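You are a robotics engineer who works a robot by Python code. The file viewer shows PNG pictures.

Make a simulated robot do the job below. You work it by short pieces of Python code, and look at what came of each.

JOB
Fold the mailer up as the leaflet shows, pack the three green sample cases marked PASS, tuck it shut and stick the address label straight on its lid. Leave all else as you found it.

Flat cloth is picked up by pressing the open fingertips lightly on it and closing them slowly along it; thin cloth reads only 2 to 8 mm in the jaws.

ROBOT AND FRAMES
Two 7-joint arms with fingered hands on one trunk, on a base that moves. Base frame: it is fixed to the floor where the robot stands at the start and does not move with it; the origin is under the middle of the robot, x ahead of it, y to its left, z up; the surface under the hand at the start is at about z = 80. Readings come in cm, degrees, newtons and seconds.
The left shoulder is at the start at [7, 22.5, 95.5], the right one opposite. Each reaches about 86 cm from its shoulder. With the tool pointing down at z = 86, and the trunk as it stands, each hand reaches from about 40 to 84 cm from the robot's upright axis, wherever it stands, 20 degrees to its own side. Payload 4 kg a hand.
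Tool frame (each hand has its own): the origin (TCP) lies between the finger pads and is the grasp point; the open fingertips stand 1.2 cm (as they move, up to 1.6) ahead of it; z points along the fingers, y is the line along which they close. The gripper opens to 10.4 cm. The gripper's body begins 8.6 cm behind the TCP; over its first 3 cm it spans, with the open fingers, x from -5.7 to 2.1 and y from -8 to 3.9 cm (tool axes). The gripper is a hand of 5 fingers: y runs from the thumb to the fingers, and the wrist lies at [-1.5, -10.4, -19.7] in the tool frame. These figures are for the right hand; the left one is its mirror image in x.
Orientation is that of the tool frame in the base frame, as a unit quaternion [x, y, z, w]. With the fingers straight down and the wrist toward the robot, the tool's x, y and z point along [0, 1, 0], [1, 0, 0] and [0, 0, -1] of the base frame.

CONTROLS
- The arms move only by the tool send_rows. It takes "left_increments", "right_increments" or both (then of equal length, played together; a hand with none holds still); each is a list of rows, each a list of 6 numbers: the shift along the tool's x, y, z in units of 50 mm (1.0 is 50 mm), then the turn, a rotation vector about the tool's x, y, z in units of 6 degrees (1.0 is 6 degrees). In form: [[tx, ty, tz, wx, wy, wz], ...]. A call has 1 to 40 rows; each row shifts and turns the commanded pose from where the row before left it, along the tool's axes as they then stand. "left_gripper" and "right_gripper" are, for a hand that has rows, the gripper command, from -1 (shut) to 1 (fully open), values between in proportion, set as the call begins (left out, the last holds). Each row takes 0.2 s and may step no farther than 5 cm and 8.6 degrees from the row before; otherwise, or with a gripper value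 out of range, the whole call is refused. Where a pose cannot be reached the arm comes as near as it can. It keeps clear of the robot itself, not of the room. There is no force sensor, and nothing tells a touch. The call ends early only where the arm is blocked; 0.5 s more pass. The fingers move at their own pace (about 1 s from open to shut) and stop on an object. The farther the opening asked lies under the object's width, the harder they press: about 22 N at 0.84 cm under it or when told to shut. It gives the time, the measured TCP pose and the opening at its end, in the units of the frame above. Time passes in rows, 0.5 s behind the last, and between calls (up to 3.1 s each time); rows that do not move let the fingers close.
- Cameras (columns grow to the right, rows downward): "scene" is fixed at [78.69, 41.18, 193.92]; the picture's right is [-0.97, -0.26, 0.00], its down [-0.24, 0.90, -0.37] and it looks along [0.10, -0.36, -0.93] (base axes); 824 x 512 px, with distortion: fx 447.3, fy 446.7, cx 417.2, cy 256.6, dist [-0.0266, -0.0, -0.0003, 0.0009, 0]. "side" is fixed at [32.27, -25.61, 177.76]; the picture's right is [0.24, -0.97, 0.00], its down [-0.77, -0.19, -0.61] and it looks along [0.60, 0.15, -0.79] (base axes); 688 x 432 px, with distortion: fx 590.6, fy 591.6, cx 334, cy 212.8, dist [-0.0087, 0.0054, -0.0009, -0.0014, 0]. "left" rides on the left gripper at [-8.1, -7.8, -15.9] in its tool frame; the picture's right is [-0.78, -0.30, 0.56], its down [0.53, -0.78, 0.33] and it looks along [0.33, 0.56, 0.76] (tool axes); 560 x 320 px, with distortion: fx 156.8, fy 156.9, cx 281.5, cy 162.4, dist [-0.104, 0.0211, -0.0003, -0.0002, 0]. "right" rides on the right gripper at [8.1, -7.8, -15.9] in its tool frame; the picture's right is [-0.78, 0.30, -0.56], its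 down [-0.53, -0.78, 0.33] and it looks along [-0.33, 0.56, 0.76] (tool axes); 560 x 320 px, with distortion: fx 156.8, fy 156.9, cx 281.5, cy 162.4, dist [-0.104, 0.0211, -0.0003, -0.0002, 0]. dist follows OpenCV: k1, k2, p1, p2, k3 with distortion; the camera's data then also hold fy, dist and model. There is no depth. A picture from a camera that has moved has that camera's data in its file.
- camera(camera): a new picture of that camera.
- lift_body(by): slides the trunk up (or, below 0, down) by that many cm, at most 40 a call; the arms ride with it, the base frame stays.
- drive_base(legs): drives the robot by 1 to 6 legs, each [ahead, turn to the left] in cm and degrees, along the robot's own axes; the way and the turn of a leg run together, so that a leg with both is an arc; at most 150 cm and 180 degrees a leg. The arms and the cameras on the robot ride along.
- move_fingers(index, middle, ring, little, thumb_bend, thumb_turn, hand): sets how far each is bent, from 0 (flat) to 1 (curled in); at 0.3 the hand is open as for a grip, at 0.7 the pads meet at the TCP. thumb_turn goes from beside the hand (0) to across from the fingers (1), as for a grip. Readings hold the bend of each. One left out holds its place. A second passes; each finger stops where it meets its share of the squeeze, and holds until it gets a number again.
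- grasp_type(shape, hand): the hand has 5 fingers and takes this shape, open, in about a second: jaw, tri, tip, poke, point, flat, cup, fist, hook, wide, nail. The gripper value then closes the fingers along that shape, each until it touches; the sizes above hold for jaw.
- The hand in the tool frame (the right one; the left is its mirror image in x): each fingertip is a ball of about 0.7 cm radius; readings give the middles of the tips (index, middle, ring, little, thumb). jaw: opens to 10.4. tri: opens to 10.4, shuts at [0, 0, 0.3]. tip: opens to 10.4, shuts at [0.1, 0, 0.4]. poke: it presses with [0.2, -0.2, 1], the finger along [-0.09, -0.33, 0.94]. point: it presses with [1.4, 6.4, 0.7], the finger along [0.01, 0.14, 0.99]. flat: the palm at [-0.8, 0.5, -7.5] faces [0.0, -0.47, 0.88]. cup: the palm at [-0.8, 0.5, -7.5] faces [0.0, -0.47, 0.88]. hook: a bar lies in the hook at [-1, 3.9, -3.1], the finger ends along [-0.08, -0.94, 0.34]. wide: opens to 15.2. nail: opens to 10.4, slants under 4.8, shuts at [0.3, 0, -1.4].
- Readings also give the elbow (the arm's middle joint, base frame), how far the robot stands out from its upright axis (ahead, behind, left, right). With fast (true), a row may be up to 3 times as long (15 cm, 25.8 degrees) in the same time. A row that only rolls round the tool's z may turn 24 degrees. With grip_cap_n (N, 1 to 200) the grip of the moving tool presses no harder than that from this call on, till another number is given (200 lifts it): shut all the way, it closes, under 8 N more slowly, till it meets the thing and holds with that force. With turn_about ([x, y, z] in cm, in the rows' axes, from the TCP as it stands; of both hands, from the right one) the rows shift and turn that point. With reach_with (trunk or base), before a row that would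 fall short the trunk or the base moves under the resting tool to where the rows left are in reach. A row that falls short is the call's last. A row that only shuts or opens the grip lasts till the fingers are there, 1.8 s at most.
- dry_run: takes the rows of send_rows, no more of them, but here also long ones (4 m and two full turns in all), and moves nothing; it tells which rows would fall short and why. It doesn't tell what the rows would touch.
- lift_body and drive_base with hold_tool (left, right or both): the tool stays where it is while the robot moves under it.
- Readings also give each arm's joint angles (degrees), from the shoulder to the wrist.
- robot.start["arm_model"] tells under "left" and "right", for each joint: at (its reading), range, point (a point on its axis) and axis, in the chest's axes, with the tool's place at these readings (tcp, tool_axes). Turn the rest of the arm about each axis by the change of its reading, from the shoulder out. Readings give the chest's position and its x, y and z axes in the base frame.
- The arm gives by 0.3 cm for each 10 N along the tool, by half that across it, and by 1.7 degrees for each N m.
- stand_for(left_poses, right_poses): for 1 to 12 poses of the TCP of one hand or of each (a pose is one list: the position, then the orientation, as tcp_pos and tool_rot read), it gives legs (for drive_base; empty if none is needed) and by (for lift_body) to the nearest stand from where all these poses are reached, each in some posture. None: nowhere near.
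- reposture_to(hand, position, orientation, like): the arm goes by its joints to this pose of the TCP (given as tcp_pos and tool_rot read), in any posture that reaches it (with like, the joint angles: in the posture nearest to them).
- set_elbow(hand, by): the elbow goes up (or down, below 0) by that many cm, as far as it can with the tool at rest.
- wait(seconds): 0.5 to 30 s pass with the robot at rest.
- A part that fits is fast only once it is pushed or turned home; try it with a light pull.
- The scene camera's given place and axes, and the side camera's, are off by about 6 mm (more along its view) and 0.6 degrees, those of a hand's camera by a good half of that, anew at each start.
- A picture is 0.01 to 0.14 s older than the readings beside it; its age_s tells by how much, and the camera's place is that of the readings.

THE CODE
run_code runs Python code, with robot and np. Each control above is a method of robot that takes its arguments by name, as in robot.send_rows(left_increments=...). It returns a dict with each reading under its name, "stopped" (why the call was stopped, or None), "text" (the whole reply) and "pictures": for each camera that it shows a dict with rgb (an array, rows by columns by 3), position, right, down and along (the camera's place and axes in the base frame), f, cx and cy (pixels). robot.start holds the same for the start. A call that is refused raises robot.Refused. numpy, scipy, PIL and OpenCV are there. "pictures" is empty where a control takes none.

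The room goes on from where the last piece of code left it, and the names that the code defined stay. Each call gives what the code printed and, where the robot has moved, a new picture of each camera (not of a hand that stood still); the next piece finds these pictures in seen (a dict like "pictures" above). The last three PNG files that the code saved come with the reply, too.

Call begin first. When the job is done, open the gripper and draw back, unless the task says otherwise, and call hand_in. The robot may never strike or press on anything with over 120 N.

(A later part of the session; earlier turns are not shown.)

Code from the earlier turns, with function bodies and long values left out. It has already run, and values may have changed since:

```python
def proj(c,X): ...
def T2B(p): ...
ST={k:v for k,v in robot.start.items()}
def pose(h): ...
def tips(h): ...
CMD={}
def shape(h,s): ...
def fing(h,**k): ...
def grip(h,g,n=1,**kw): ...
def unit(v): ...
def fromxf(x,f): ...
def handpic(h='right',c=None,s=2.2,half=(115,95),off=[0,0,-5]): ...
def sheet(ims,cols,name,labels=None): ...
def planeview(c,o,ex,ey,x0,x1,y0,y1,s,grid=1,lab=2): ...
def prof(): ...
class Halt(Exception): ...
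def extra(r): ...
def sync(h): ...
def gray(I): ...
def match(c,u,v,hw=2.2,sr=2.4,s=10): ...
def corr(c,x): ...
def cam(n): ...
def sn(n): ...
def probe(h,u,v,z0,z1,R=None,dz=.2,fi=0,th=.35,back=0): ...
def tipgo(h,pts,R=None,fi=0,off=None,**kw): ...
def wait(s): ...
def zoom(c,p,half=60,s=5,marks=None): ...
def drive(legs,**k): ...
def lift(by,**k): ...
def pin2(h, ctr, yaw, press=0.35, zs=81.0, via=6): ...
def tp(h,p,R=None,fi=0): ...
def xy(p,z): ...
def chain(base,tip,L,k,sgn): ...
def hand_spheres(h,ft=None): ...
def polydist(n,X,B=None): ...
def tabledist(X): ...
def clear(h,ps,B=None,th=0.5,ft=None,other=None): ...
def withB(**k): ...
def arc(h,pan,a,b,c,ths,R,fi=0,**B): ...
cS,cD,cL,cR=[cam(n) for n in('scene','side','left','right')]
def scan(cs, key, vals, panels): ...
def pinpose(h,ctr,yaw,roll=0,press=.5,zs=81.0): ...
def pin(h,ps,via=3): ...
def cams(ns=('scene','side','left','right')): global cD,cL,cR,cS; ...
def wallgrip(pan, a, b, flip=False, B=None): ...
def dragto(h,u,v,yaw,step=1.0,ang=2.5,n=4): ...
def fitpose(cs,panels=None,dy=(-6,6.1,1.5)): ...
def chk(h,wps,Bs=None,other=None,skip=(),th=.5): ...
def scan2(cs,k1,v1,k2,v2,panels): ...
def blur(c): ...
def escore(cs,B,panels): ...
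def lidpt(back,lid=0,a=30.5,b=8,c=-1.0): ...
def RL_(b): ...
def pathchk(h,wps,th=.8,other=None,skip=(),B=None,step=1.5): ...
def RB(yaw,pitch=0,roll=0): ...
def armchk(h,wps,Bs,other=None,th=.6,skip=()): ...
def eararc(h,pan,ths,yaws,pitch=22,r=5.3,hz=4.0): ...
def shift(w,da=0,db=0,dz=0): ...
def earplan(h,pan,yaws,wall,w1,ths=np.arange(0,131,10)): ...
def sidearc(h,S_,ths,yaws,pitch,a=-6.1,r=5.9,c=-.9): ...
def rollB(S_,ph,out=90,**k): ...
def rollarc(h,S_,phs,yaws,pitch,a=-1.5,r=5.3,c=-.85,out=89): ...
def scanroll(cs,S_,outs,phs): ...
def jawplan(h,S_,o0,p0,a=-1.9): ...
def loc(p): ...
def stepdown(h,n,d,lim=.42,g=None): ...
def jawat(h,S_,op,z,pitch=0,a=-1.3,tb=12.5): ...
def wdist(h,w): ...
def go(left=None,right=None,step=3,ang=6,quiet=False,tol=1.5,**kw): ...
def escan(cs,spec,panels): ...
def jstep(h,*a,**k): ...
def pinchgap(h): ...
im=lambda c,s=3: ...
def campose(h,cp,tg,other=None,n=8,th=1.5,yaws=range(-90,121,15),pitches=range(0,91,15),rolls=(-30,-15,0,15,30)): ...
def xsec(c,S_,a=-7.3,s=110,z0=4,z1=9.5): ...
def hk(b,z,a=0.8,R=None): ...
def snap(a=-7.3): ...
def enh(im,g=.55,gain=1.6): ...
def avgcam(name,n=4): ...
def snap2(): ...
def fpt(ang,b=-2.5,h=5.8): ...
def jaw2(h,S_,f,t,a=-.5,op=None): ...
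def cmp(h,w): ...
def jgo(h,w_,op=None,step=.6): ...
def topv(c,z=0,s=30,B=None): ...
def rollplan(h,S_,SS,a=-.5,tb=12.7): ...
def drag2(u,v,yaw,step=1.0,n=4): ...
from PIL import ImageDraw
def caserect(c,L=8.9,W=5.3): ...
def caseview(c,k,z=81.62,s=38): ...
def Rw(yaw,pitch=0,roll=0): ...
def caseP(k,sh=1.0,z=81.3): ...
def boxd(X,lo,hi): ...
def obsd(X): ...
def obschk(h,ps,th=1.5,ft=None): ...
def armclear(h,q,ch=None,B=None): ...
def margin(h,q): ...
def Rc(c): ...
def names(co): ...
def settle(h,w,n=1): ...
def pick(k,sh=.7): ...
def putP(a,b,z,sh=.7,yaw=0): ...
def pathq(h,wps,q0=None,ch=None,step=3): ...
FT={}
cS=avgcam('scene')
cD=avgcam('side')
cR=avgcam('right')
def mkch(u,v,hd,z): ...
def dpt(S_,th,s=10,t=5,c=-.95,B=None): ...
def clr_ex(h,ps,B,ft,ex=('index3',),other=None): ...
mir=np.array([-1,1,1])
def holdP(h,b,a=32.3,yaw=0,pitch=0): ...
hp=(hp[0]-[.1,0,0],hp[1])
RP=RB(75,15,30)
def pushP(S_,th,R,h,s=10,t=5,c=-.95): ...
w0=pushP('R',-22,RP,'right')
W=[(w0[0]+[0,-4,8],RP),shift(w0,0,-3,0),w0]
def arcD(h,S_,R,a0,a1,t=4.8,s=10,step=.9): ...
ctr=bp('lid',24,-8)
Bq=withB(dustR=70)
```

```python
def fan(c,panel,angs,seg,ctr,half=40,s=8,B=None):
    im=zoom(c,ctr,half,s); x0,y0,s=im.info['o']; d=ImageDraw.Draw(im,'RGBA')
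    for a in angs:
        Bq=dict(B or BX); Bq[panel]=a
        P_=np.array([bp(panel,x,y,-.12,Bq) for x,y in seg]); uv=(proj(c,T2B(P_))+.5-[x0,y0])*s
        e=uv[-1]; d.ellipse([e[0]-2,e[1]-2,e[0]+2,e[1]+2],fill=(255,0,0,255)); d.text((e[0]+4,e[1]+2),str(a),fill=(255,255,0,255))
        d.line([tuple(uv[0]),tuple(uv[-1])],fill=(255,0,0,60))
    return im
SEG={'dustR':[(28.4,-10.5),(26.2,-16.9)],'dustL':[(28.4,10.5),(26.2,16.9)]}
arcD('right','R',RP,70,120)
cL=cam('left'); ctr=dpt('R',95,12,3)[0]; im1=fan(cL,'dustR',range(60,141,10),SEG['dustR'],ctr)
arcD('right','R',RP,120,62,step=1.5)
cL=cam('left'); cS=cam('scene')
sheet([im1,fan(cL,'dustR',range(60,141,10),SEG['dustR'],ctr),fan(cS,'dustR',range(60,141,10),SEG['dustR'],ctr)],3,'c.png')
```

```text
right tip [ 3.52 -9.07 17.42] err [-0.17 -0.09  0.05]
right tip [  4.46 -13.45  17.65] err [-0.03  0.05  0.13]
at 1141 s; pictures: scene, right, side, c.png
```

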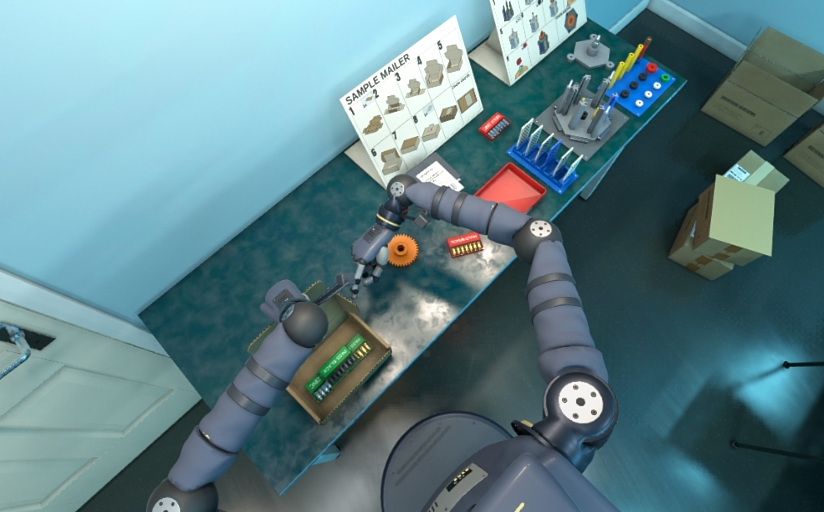

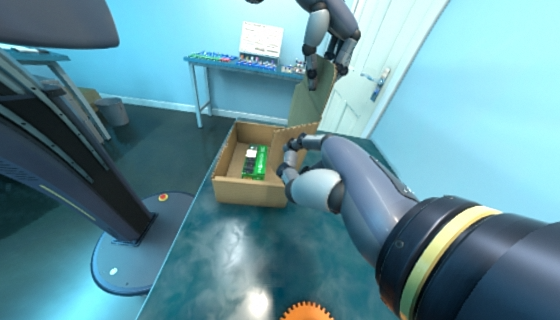

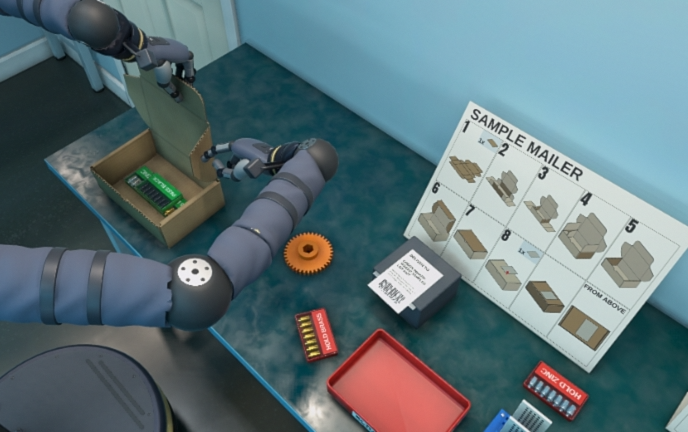

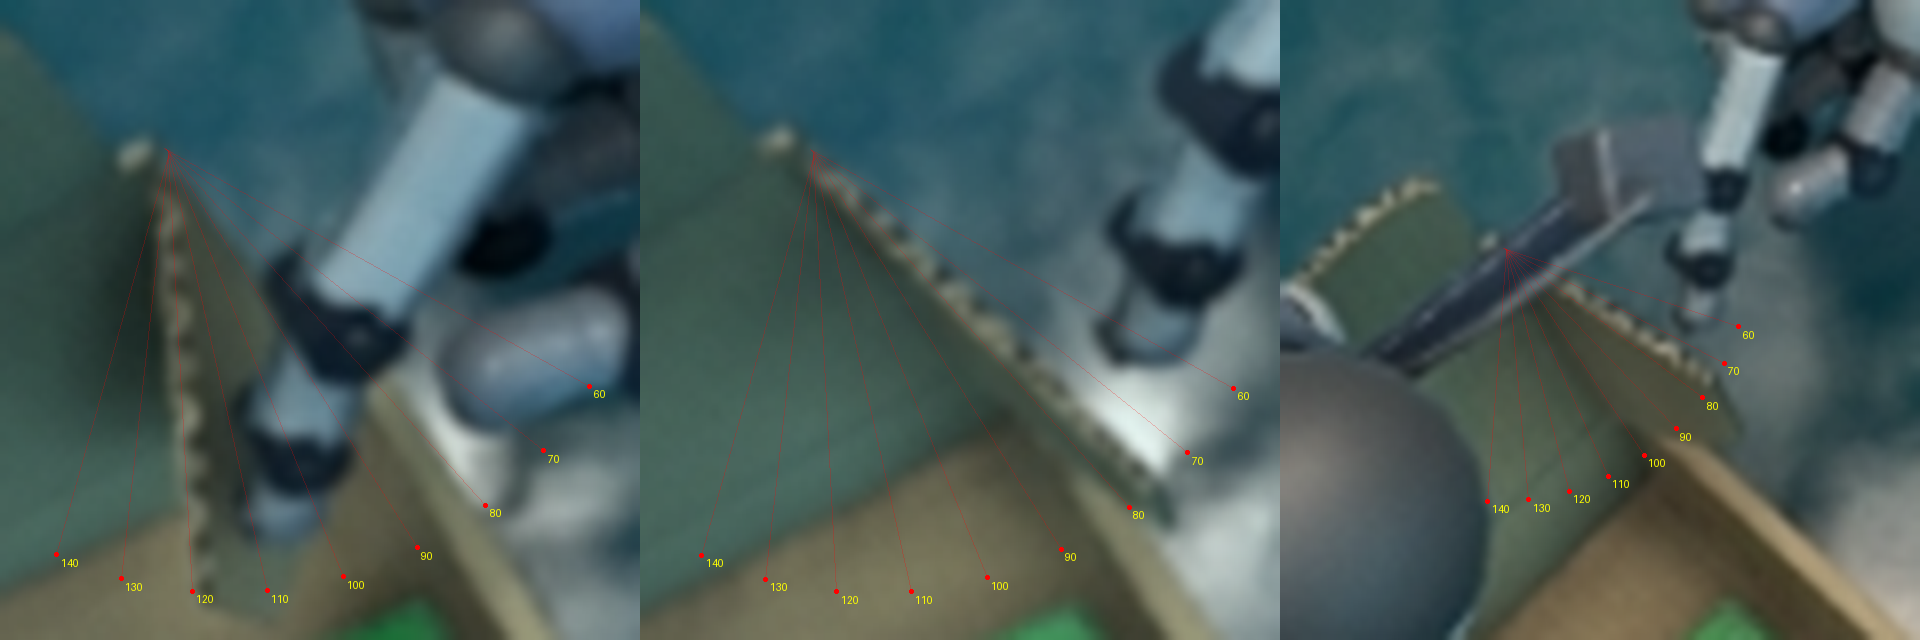

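```python
BX['dustR']=76
CS=cams()
BP=['base','outL','outR','rimL','rimR','inL','inR','front']
edgefit([cS,cD,cL,cR],['u','v','yaw'],panels=BP,rng=(8,6,4,3,2,2))
print({k:round(BX[k],2) for k in ['u','v','yaw','lid','tuck','dustL','dustR','back','front']})
ctr=bp('lid',17,-3)
sheet([view(cR,ctr,90,size=900),view(cL,ctr,90,size=900),view(cS,ctr,90,size=900),view(cD,ctr,90,size=900)],2,'c.png')
```

```text
{'u': 72.81, 'v': 77.68, 'yaw': 2.49} n [284, 274, 280, 286] med 0.53
{'u': 72.81, 'v': 77.68, 'yaw': 2.49, 'lid': -1.5, 'tuck': 1, 'dustL': 0, 'dustR': 76, 'back': 88, 'front': 87.7}
at 1141 s; pictures: c.png
```

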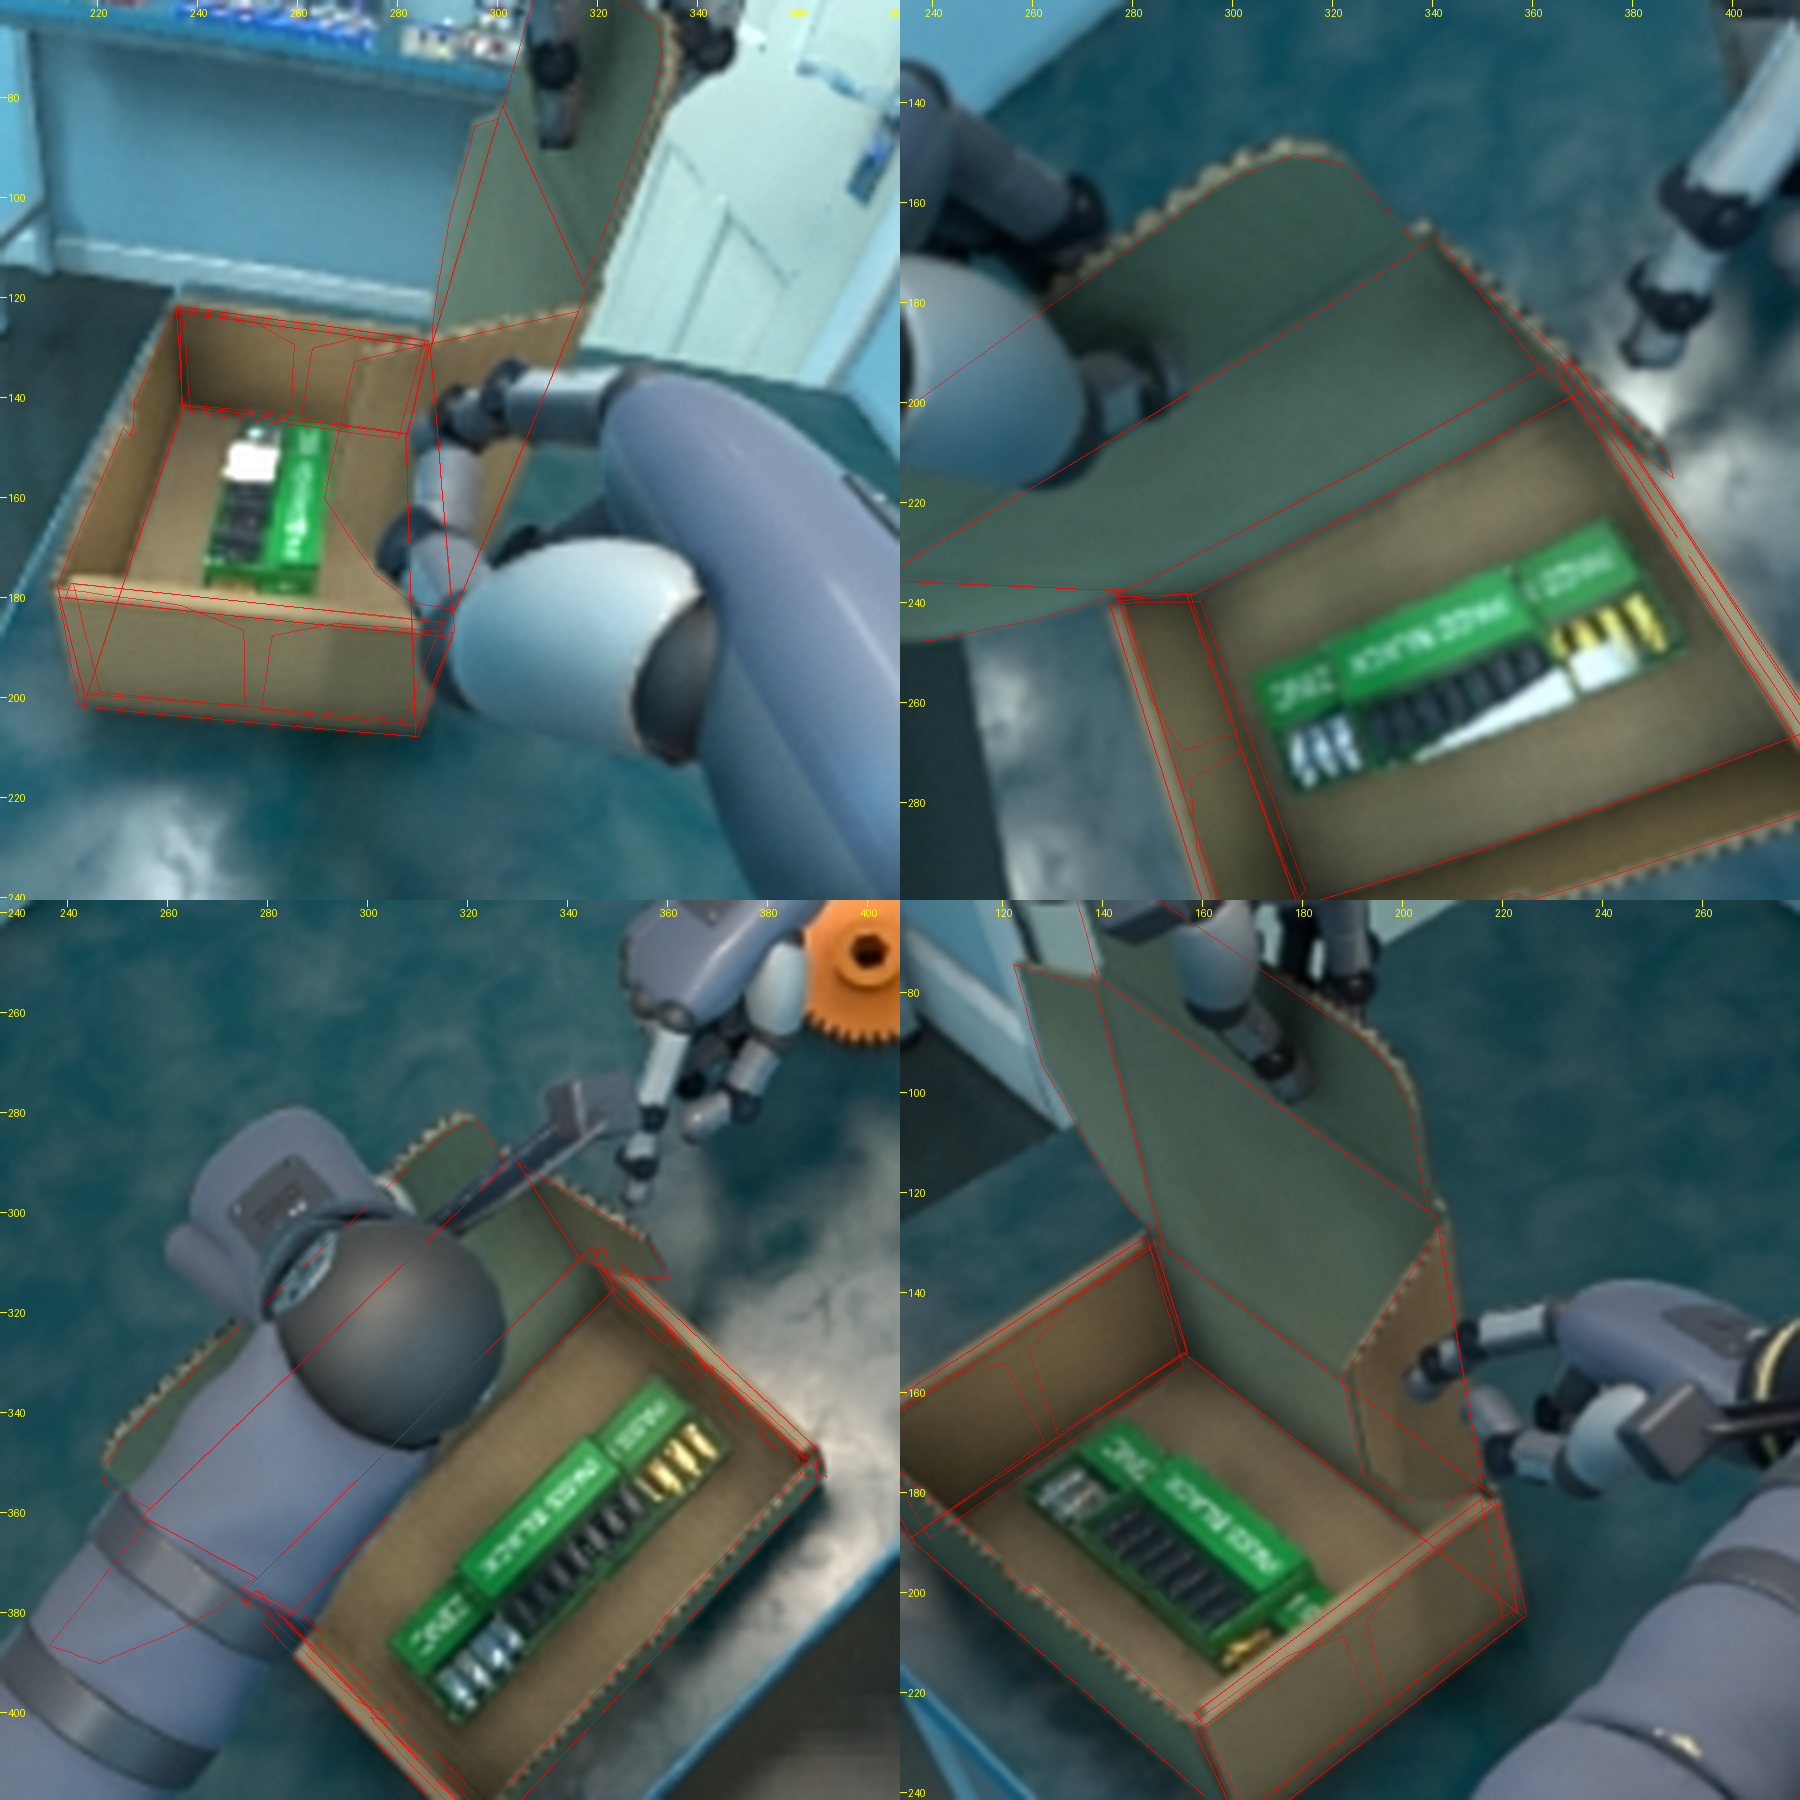

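```python
BX.update(lid=-3,tuck=2.5,dustR=74)
for th in (100,120,135):
    p,Bq=dpt('R',th,10.3,4.8); print(th,clr_ex('right',tp('right',p,RP),Bq,np.array(ST['right_fingertips'])),clear('right',tp('right',p,RP),Bq,th=1.5,other=pose('left')))
arcD('right','R',RP,62,135,s=10.3)
cL=cam('left'); ctr=dpt('R',105,12,3)[0]; im1=fan(cL,'dustR',range(60,151,10),SEG['dustR'],ctr)
arcD('right','R',RP,135,70,s=10.3,step=1.5)
CS=cams()
edgefit([cS,cD,cL,cR],['u','v','yaw'],panels=BP,rng=(8,6,4,3,2,2))
sheet([im1,fan(cL,'dustR',range(60,151,10),SEG['dustR'],ctr),fan(cS,'dustR',range(60,151,10),SEG['dustR'],ctr)],3,'c.png')
```

```text
100 (np.float64(1.2573833276614033), 'dustR') {('index3', 'dustR'): 0.2, ('index2', 'dustR'): 1.3}
120 (np.float64(0.9408248545776048), 'dustR') {('index3', 'dustR'): 0.2, ('index2', 'dustR'): 0.9}
135 (np.float64(0.6342506269495276), 'dustR') {('index3', 'dustR'): 0.1, ('index2', 'dustR'): 0.6, ('index1', 'dustR'): 1.3}
right tip [ 4.25 -7.81 17.91] err [-0.12  0.03  0.12]
right tip [  4.6  -13.08  17.93] err [ 0.05 -0.1   0.13]
{'u': 72.16, 'v': 77.04, 'yaw': 5.91} n [293, 272, 299, 310] med 0.54
at 1145 s; pictures: scene, right, side, c.png
```

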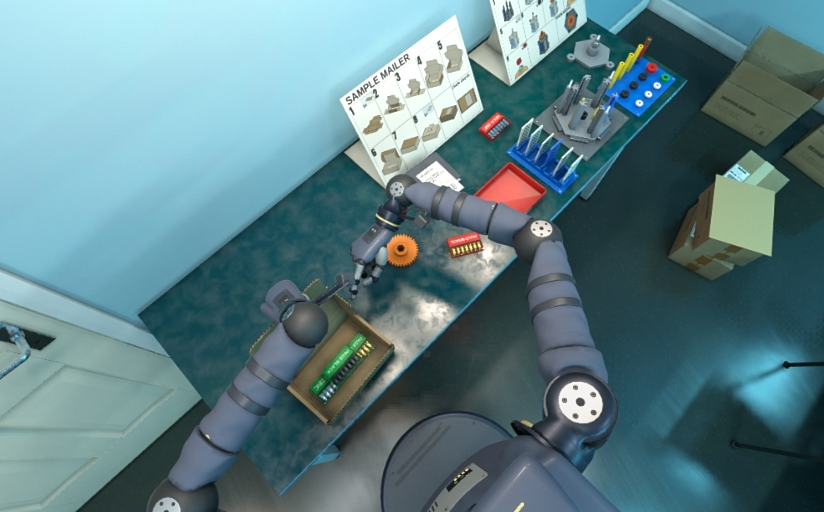

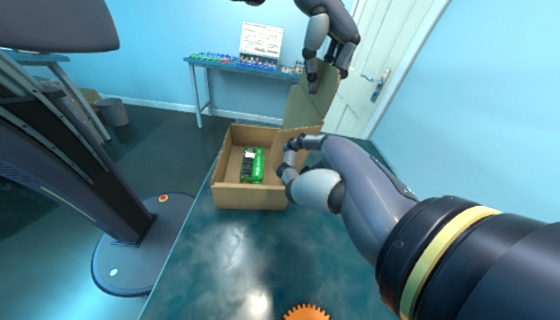

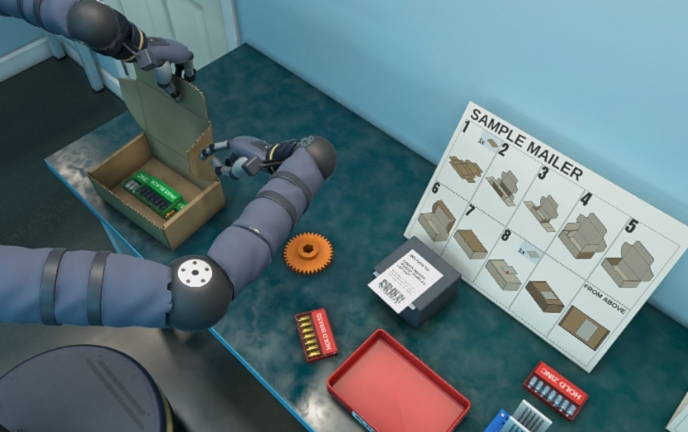

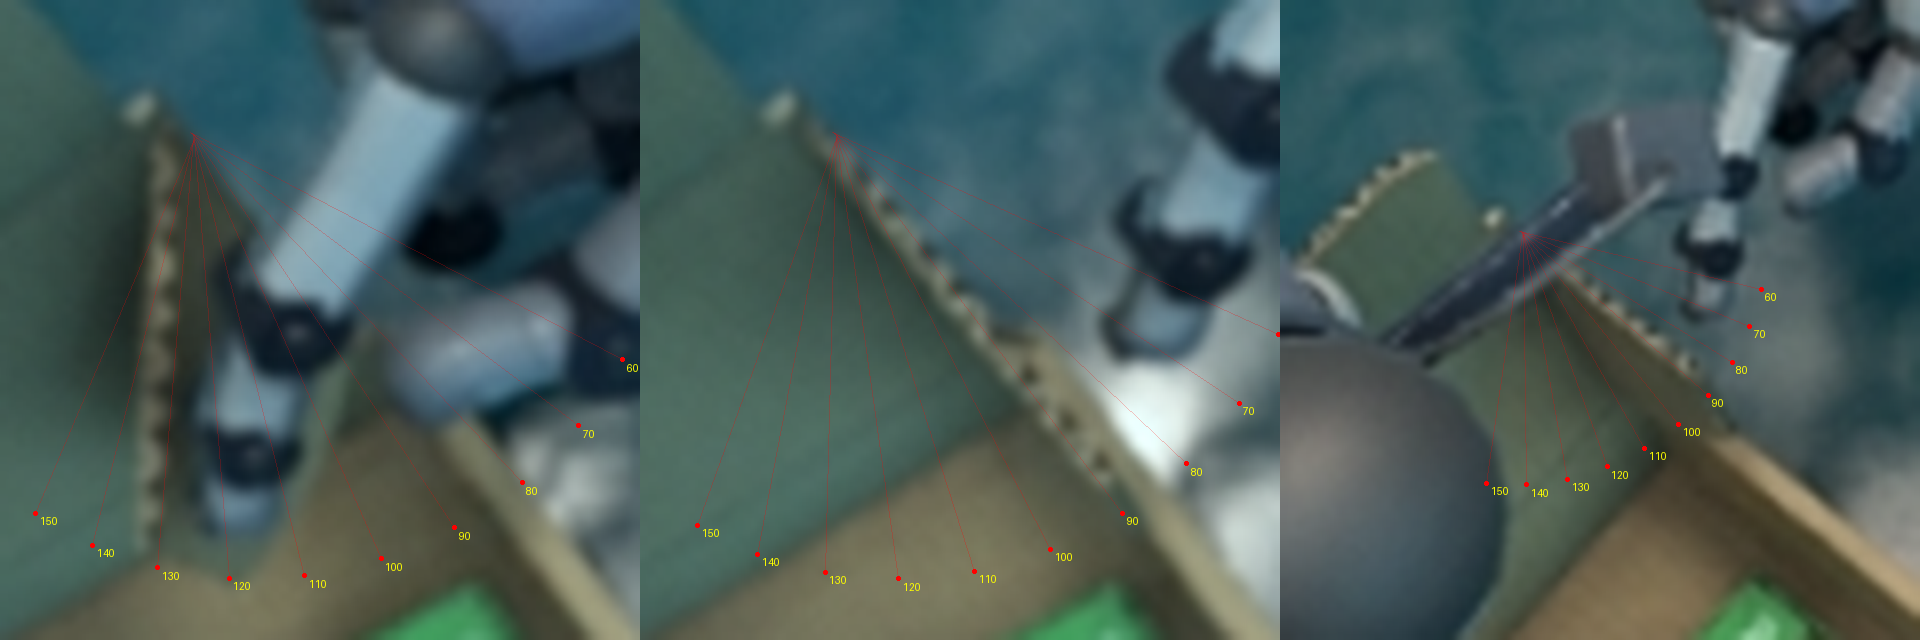

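```python
BX.update(lid=-5.5,tuck=4,dustR=88)
cS=avgcam('scene'); cD=avgcam('side'); cL=avgcam('left'); cR=avgcam('right')
edgefit([cS,cD,cL,cR],['lid','tuck'],panels=['lid','tuck'],rng=(4,3,2,2),it=4)
ctr=dpt('R',90,9,3)[0]
sheet([view(cL,ctr,60,size=900),view(cS,ctr,40,size=900),view(cR,ctr,60,size=900),view(cD,ctr,50,size=900)],2,'c.png')
```

```text
{'lid': -5.99, 'tuck': 4.09} n [8, 14, 3, 14] med 0.46
at 1145 s; pictures: c.png
```

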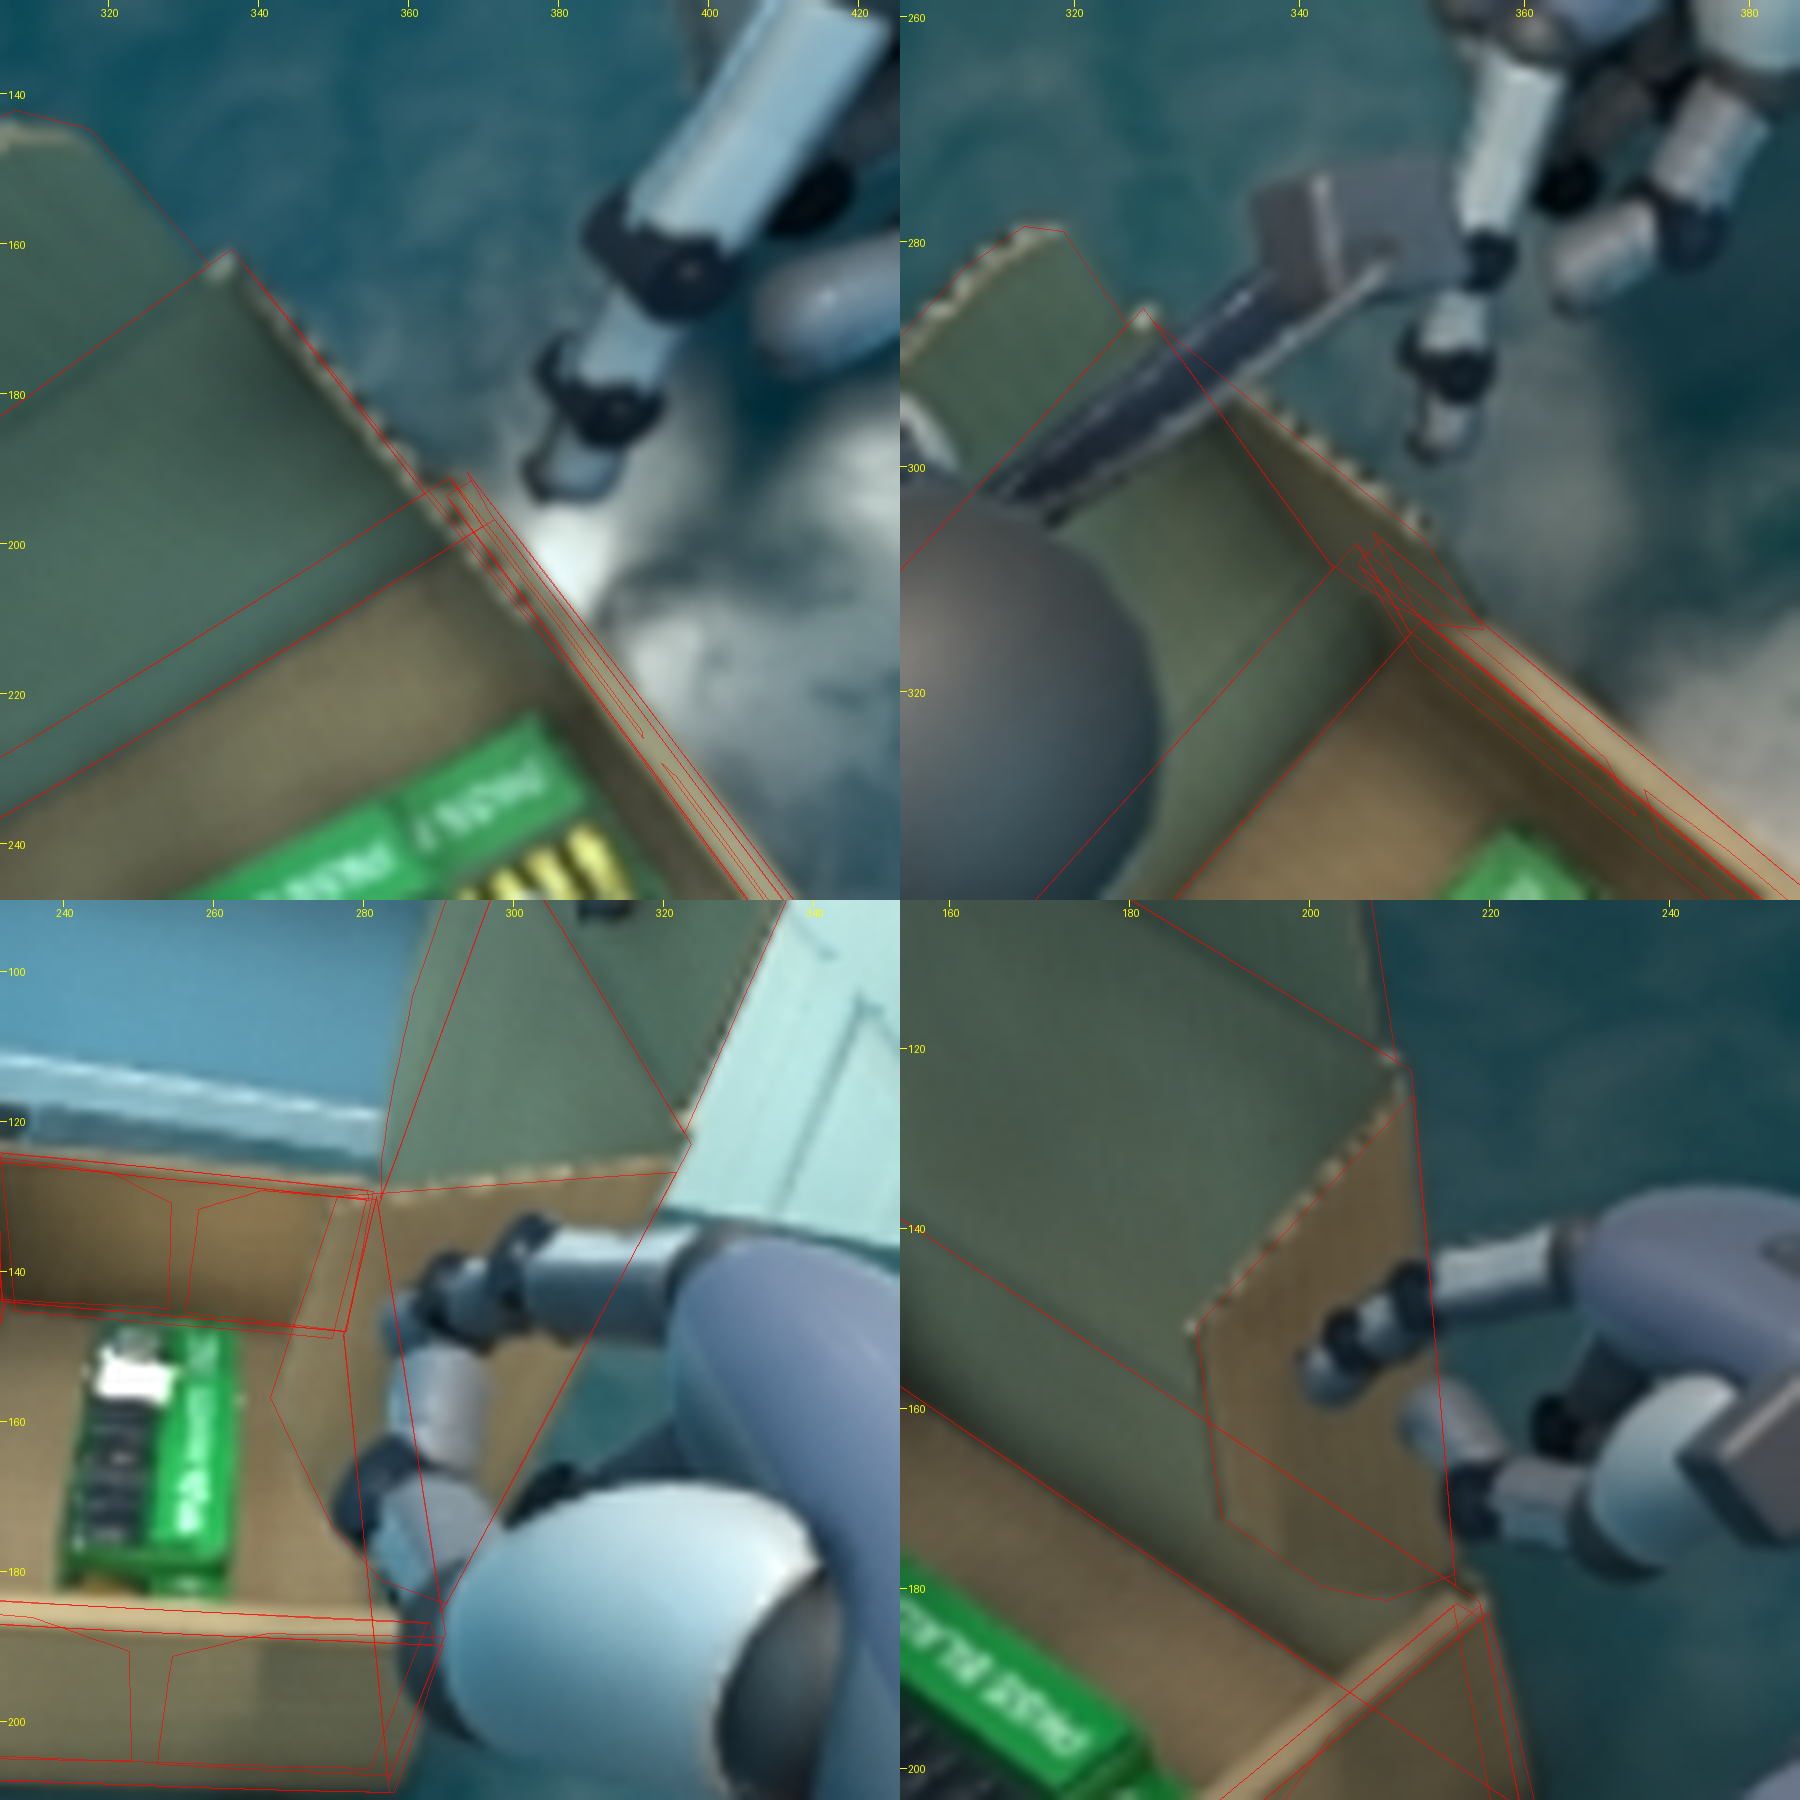

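```python
arcD('right','R',RP,70,136,s=10.3,step=1.2)
cL=cam('left'); ctr=dpt('R',105,12,3)[0]; im1=fan(cL,'dustR',range(60,151,10),SEG['dustR'],ctr)
arcD('right','R',RP,136,70,s=10.3,step=1.5)
cS=avgcam('scene'); cD=avgcam('side'); cL=avgcam('left'); cR=avgcam('right')
edgefit([cS,cD,cL,cR],['u','v','yaw'],panels=BP,rng=(8,6,4,3,2,2))
BX['lid']-=1
edgefit([cS,cD,cL,cR],['lid','tuck'],panels=['lid','tuck'],rng=(4,3,2,2),it=4)
sheet([im1,fan(cL,'dustR',range(60,151,10),SEG['dustR'],ctr),fan(cS,'dustR',range(60,151,10),SEG['dustR'],ctr)],3,'c.png')
```

```text
right tip [ 4.91 -7.91 18.02] err [-0.09 -0.    0.04]
right tip [  4.98 -12.79  18.12] err [-0.13  0.04  0.1 ]
{'u': 72.47, 'v': 76.38, 'yaw': 8.14} n [270, 255, 274, 309] med 0.73
{'lid': -5.4, 'tuck': 4.99} n [5, 17, 6, 16] med 0.73
at 1148 s; pictures: scene, right, side, c.png
```

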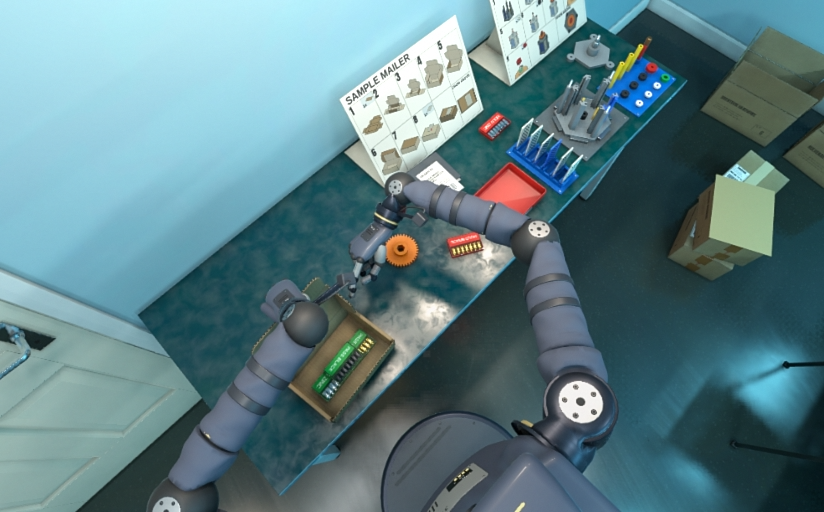

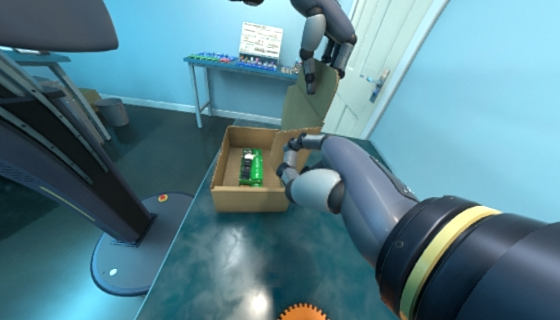

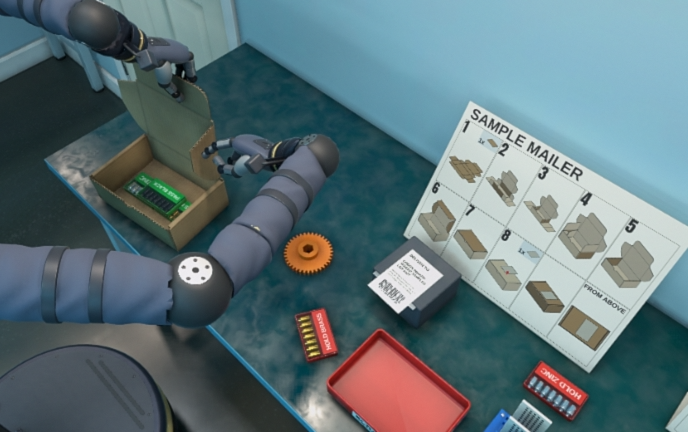

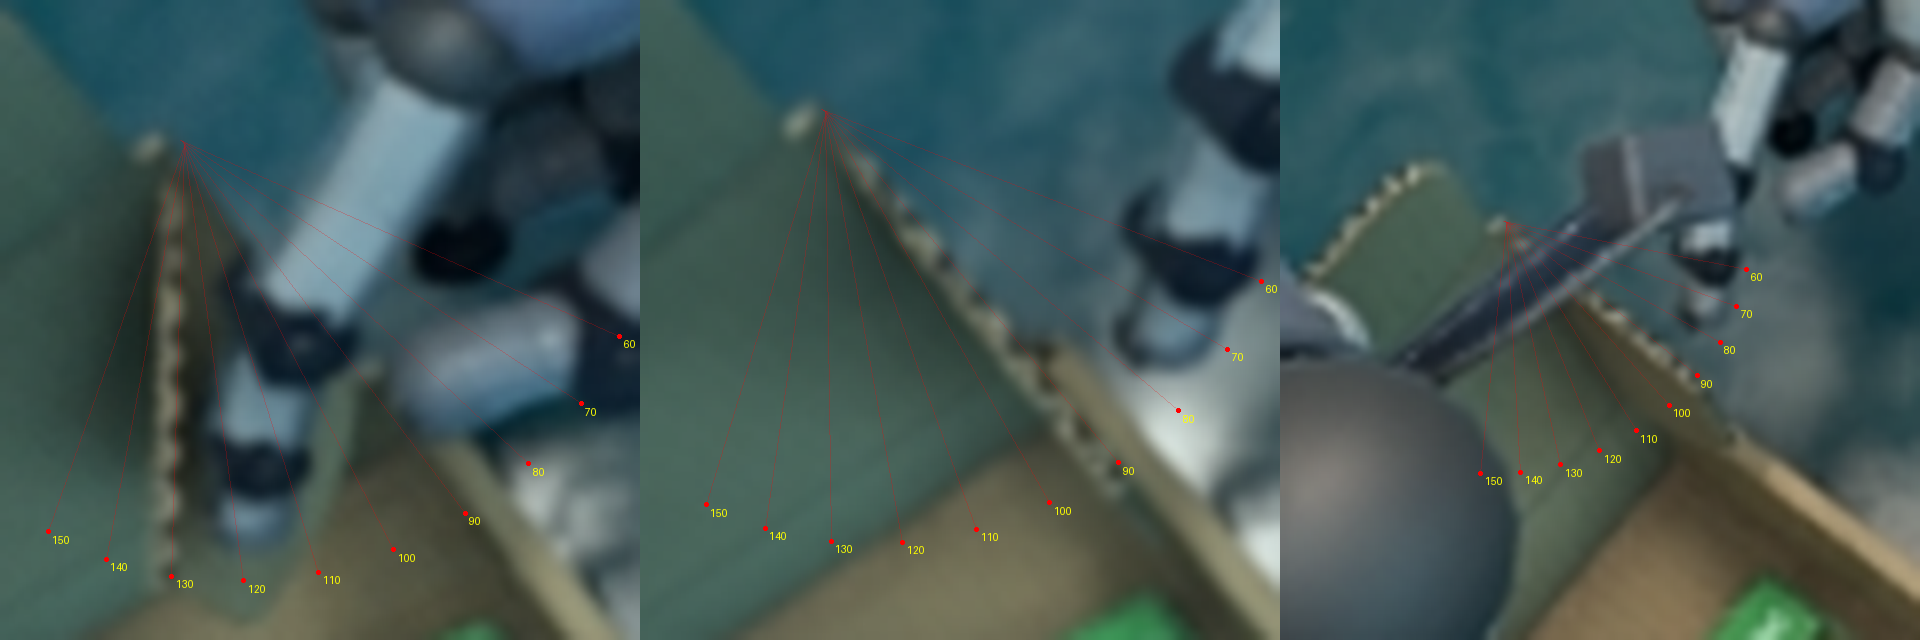

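```python
BX['dustR']=91
go(right=[shift(CMD['right'],0,-8,4)],step=2,quiet=True)
grip('left',2/5.2-1,3); grip('left',6/5.2-1,4)
go(left=[shift(CMD['left'],-.5,0,10)],step=1.5,quiet=True)
go(left=[(np.array([78,92,116.]),RB(-10)),(np.array([78,103,110.]),Rw(-55,10,-10))],right=[(np.array([76,52,108.]),Rw(45,5,5)),(np.array([74,58,116.]),Rw(10))],step=3)
shape('left','point'); shape('right','jaw'); grip('right',4.5/5.2-1,3)
cS=avgcam('scene'); cD=avgcam('side'); cL=avgcam('left'); cR=avgcam('right')
edgefit([cS,cD,cL,cR],['u','v','yaw'],panels=BP,rng=(8,6,4,3,2,2))
BX.update(lid=-2,tuck=1)
edgefit([cS,cD,cL,cR],['lid','tuck'],panels=['lid','tuck'],rng=(4,3,2,2),it=4)
ctr=bp('lid',19,0)
sheet([view(cL,ctr,90,size=900),view(cS,ctr,100,size=900),view(cR,ctr,90,size=900),view(cD,ctr,100,size=900)],2,'c.png')
```

```text
left at [ 78.13 102.75 109.97] err [ 0.13 -0.25 -0.03] rot [-0.1   0.09  0.14] open 5.9
right at [ 73.98  57.95 116.1 ] err [-0.02 -0.05  0.1 ] rot [-0.06  0.15  0.46] open 9.59
{'u': 72.54, 'v': 76.54, 'yaw': 8.63} n [291, 109, 319, 339] med 0.51
{'lid': -4.95, 'tuck': 4.91} n [34, 21, 12, 18] med 0.26
at 1165 s; pictures: scene, right, left, side, c.png
```

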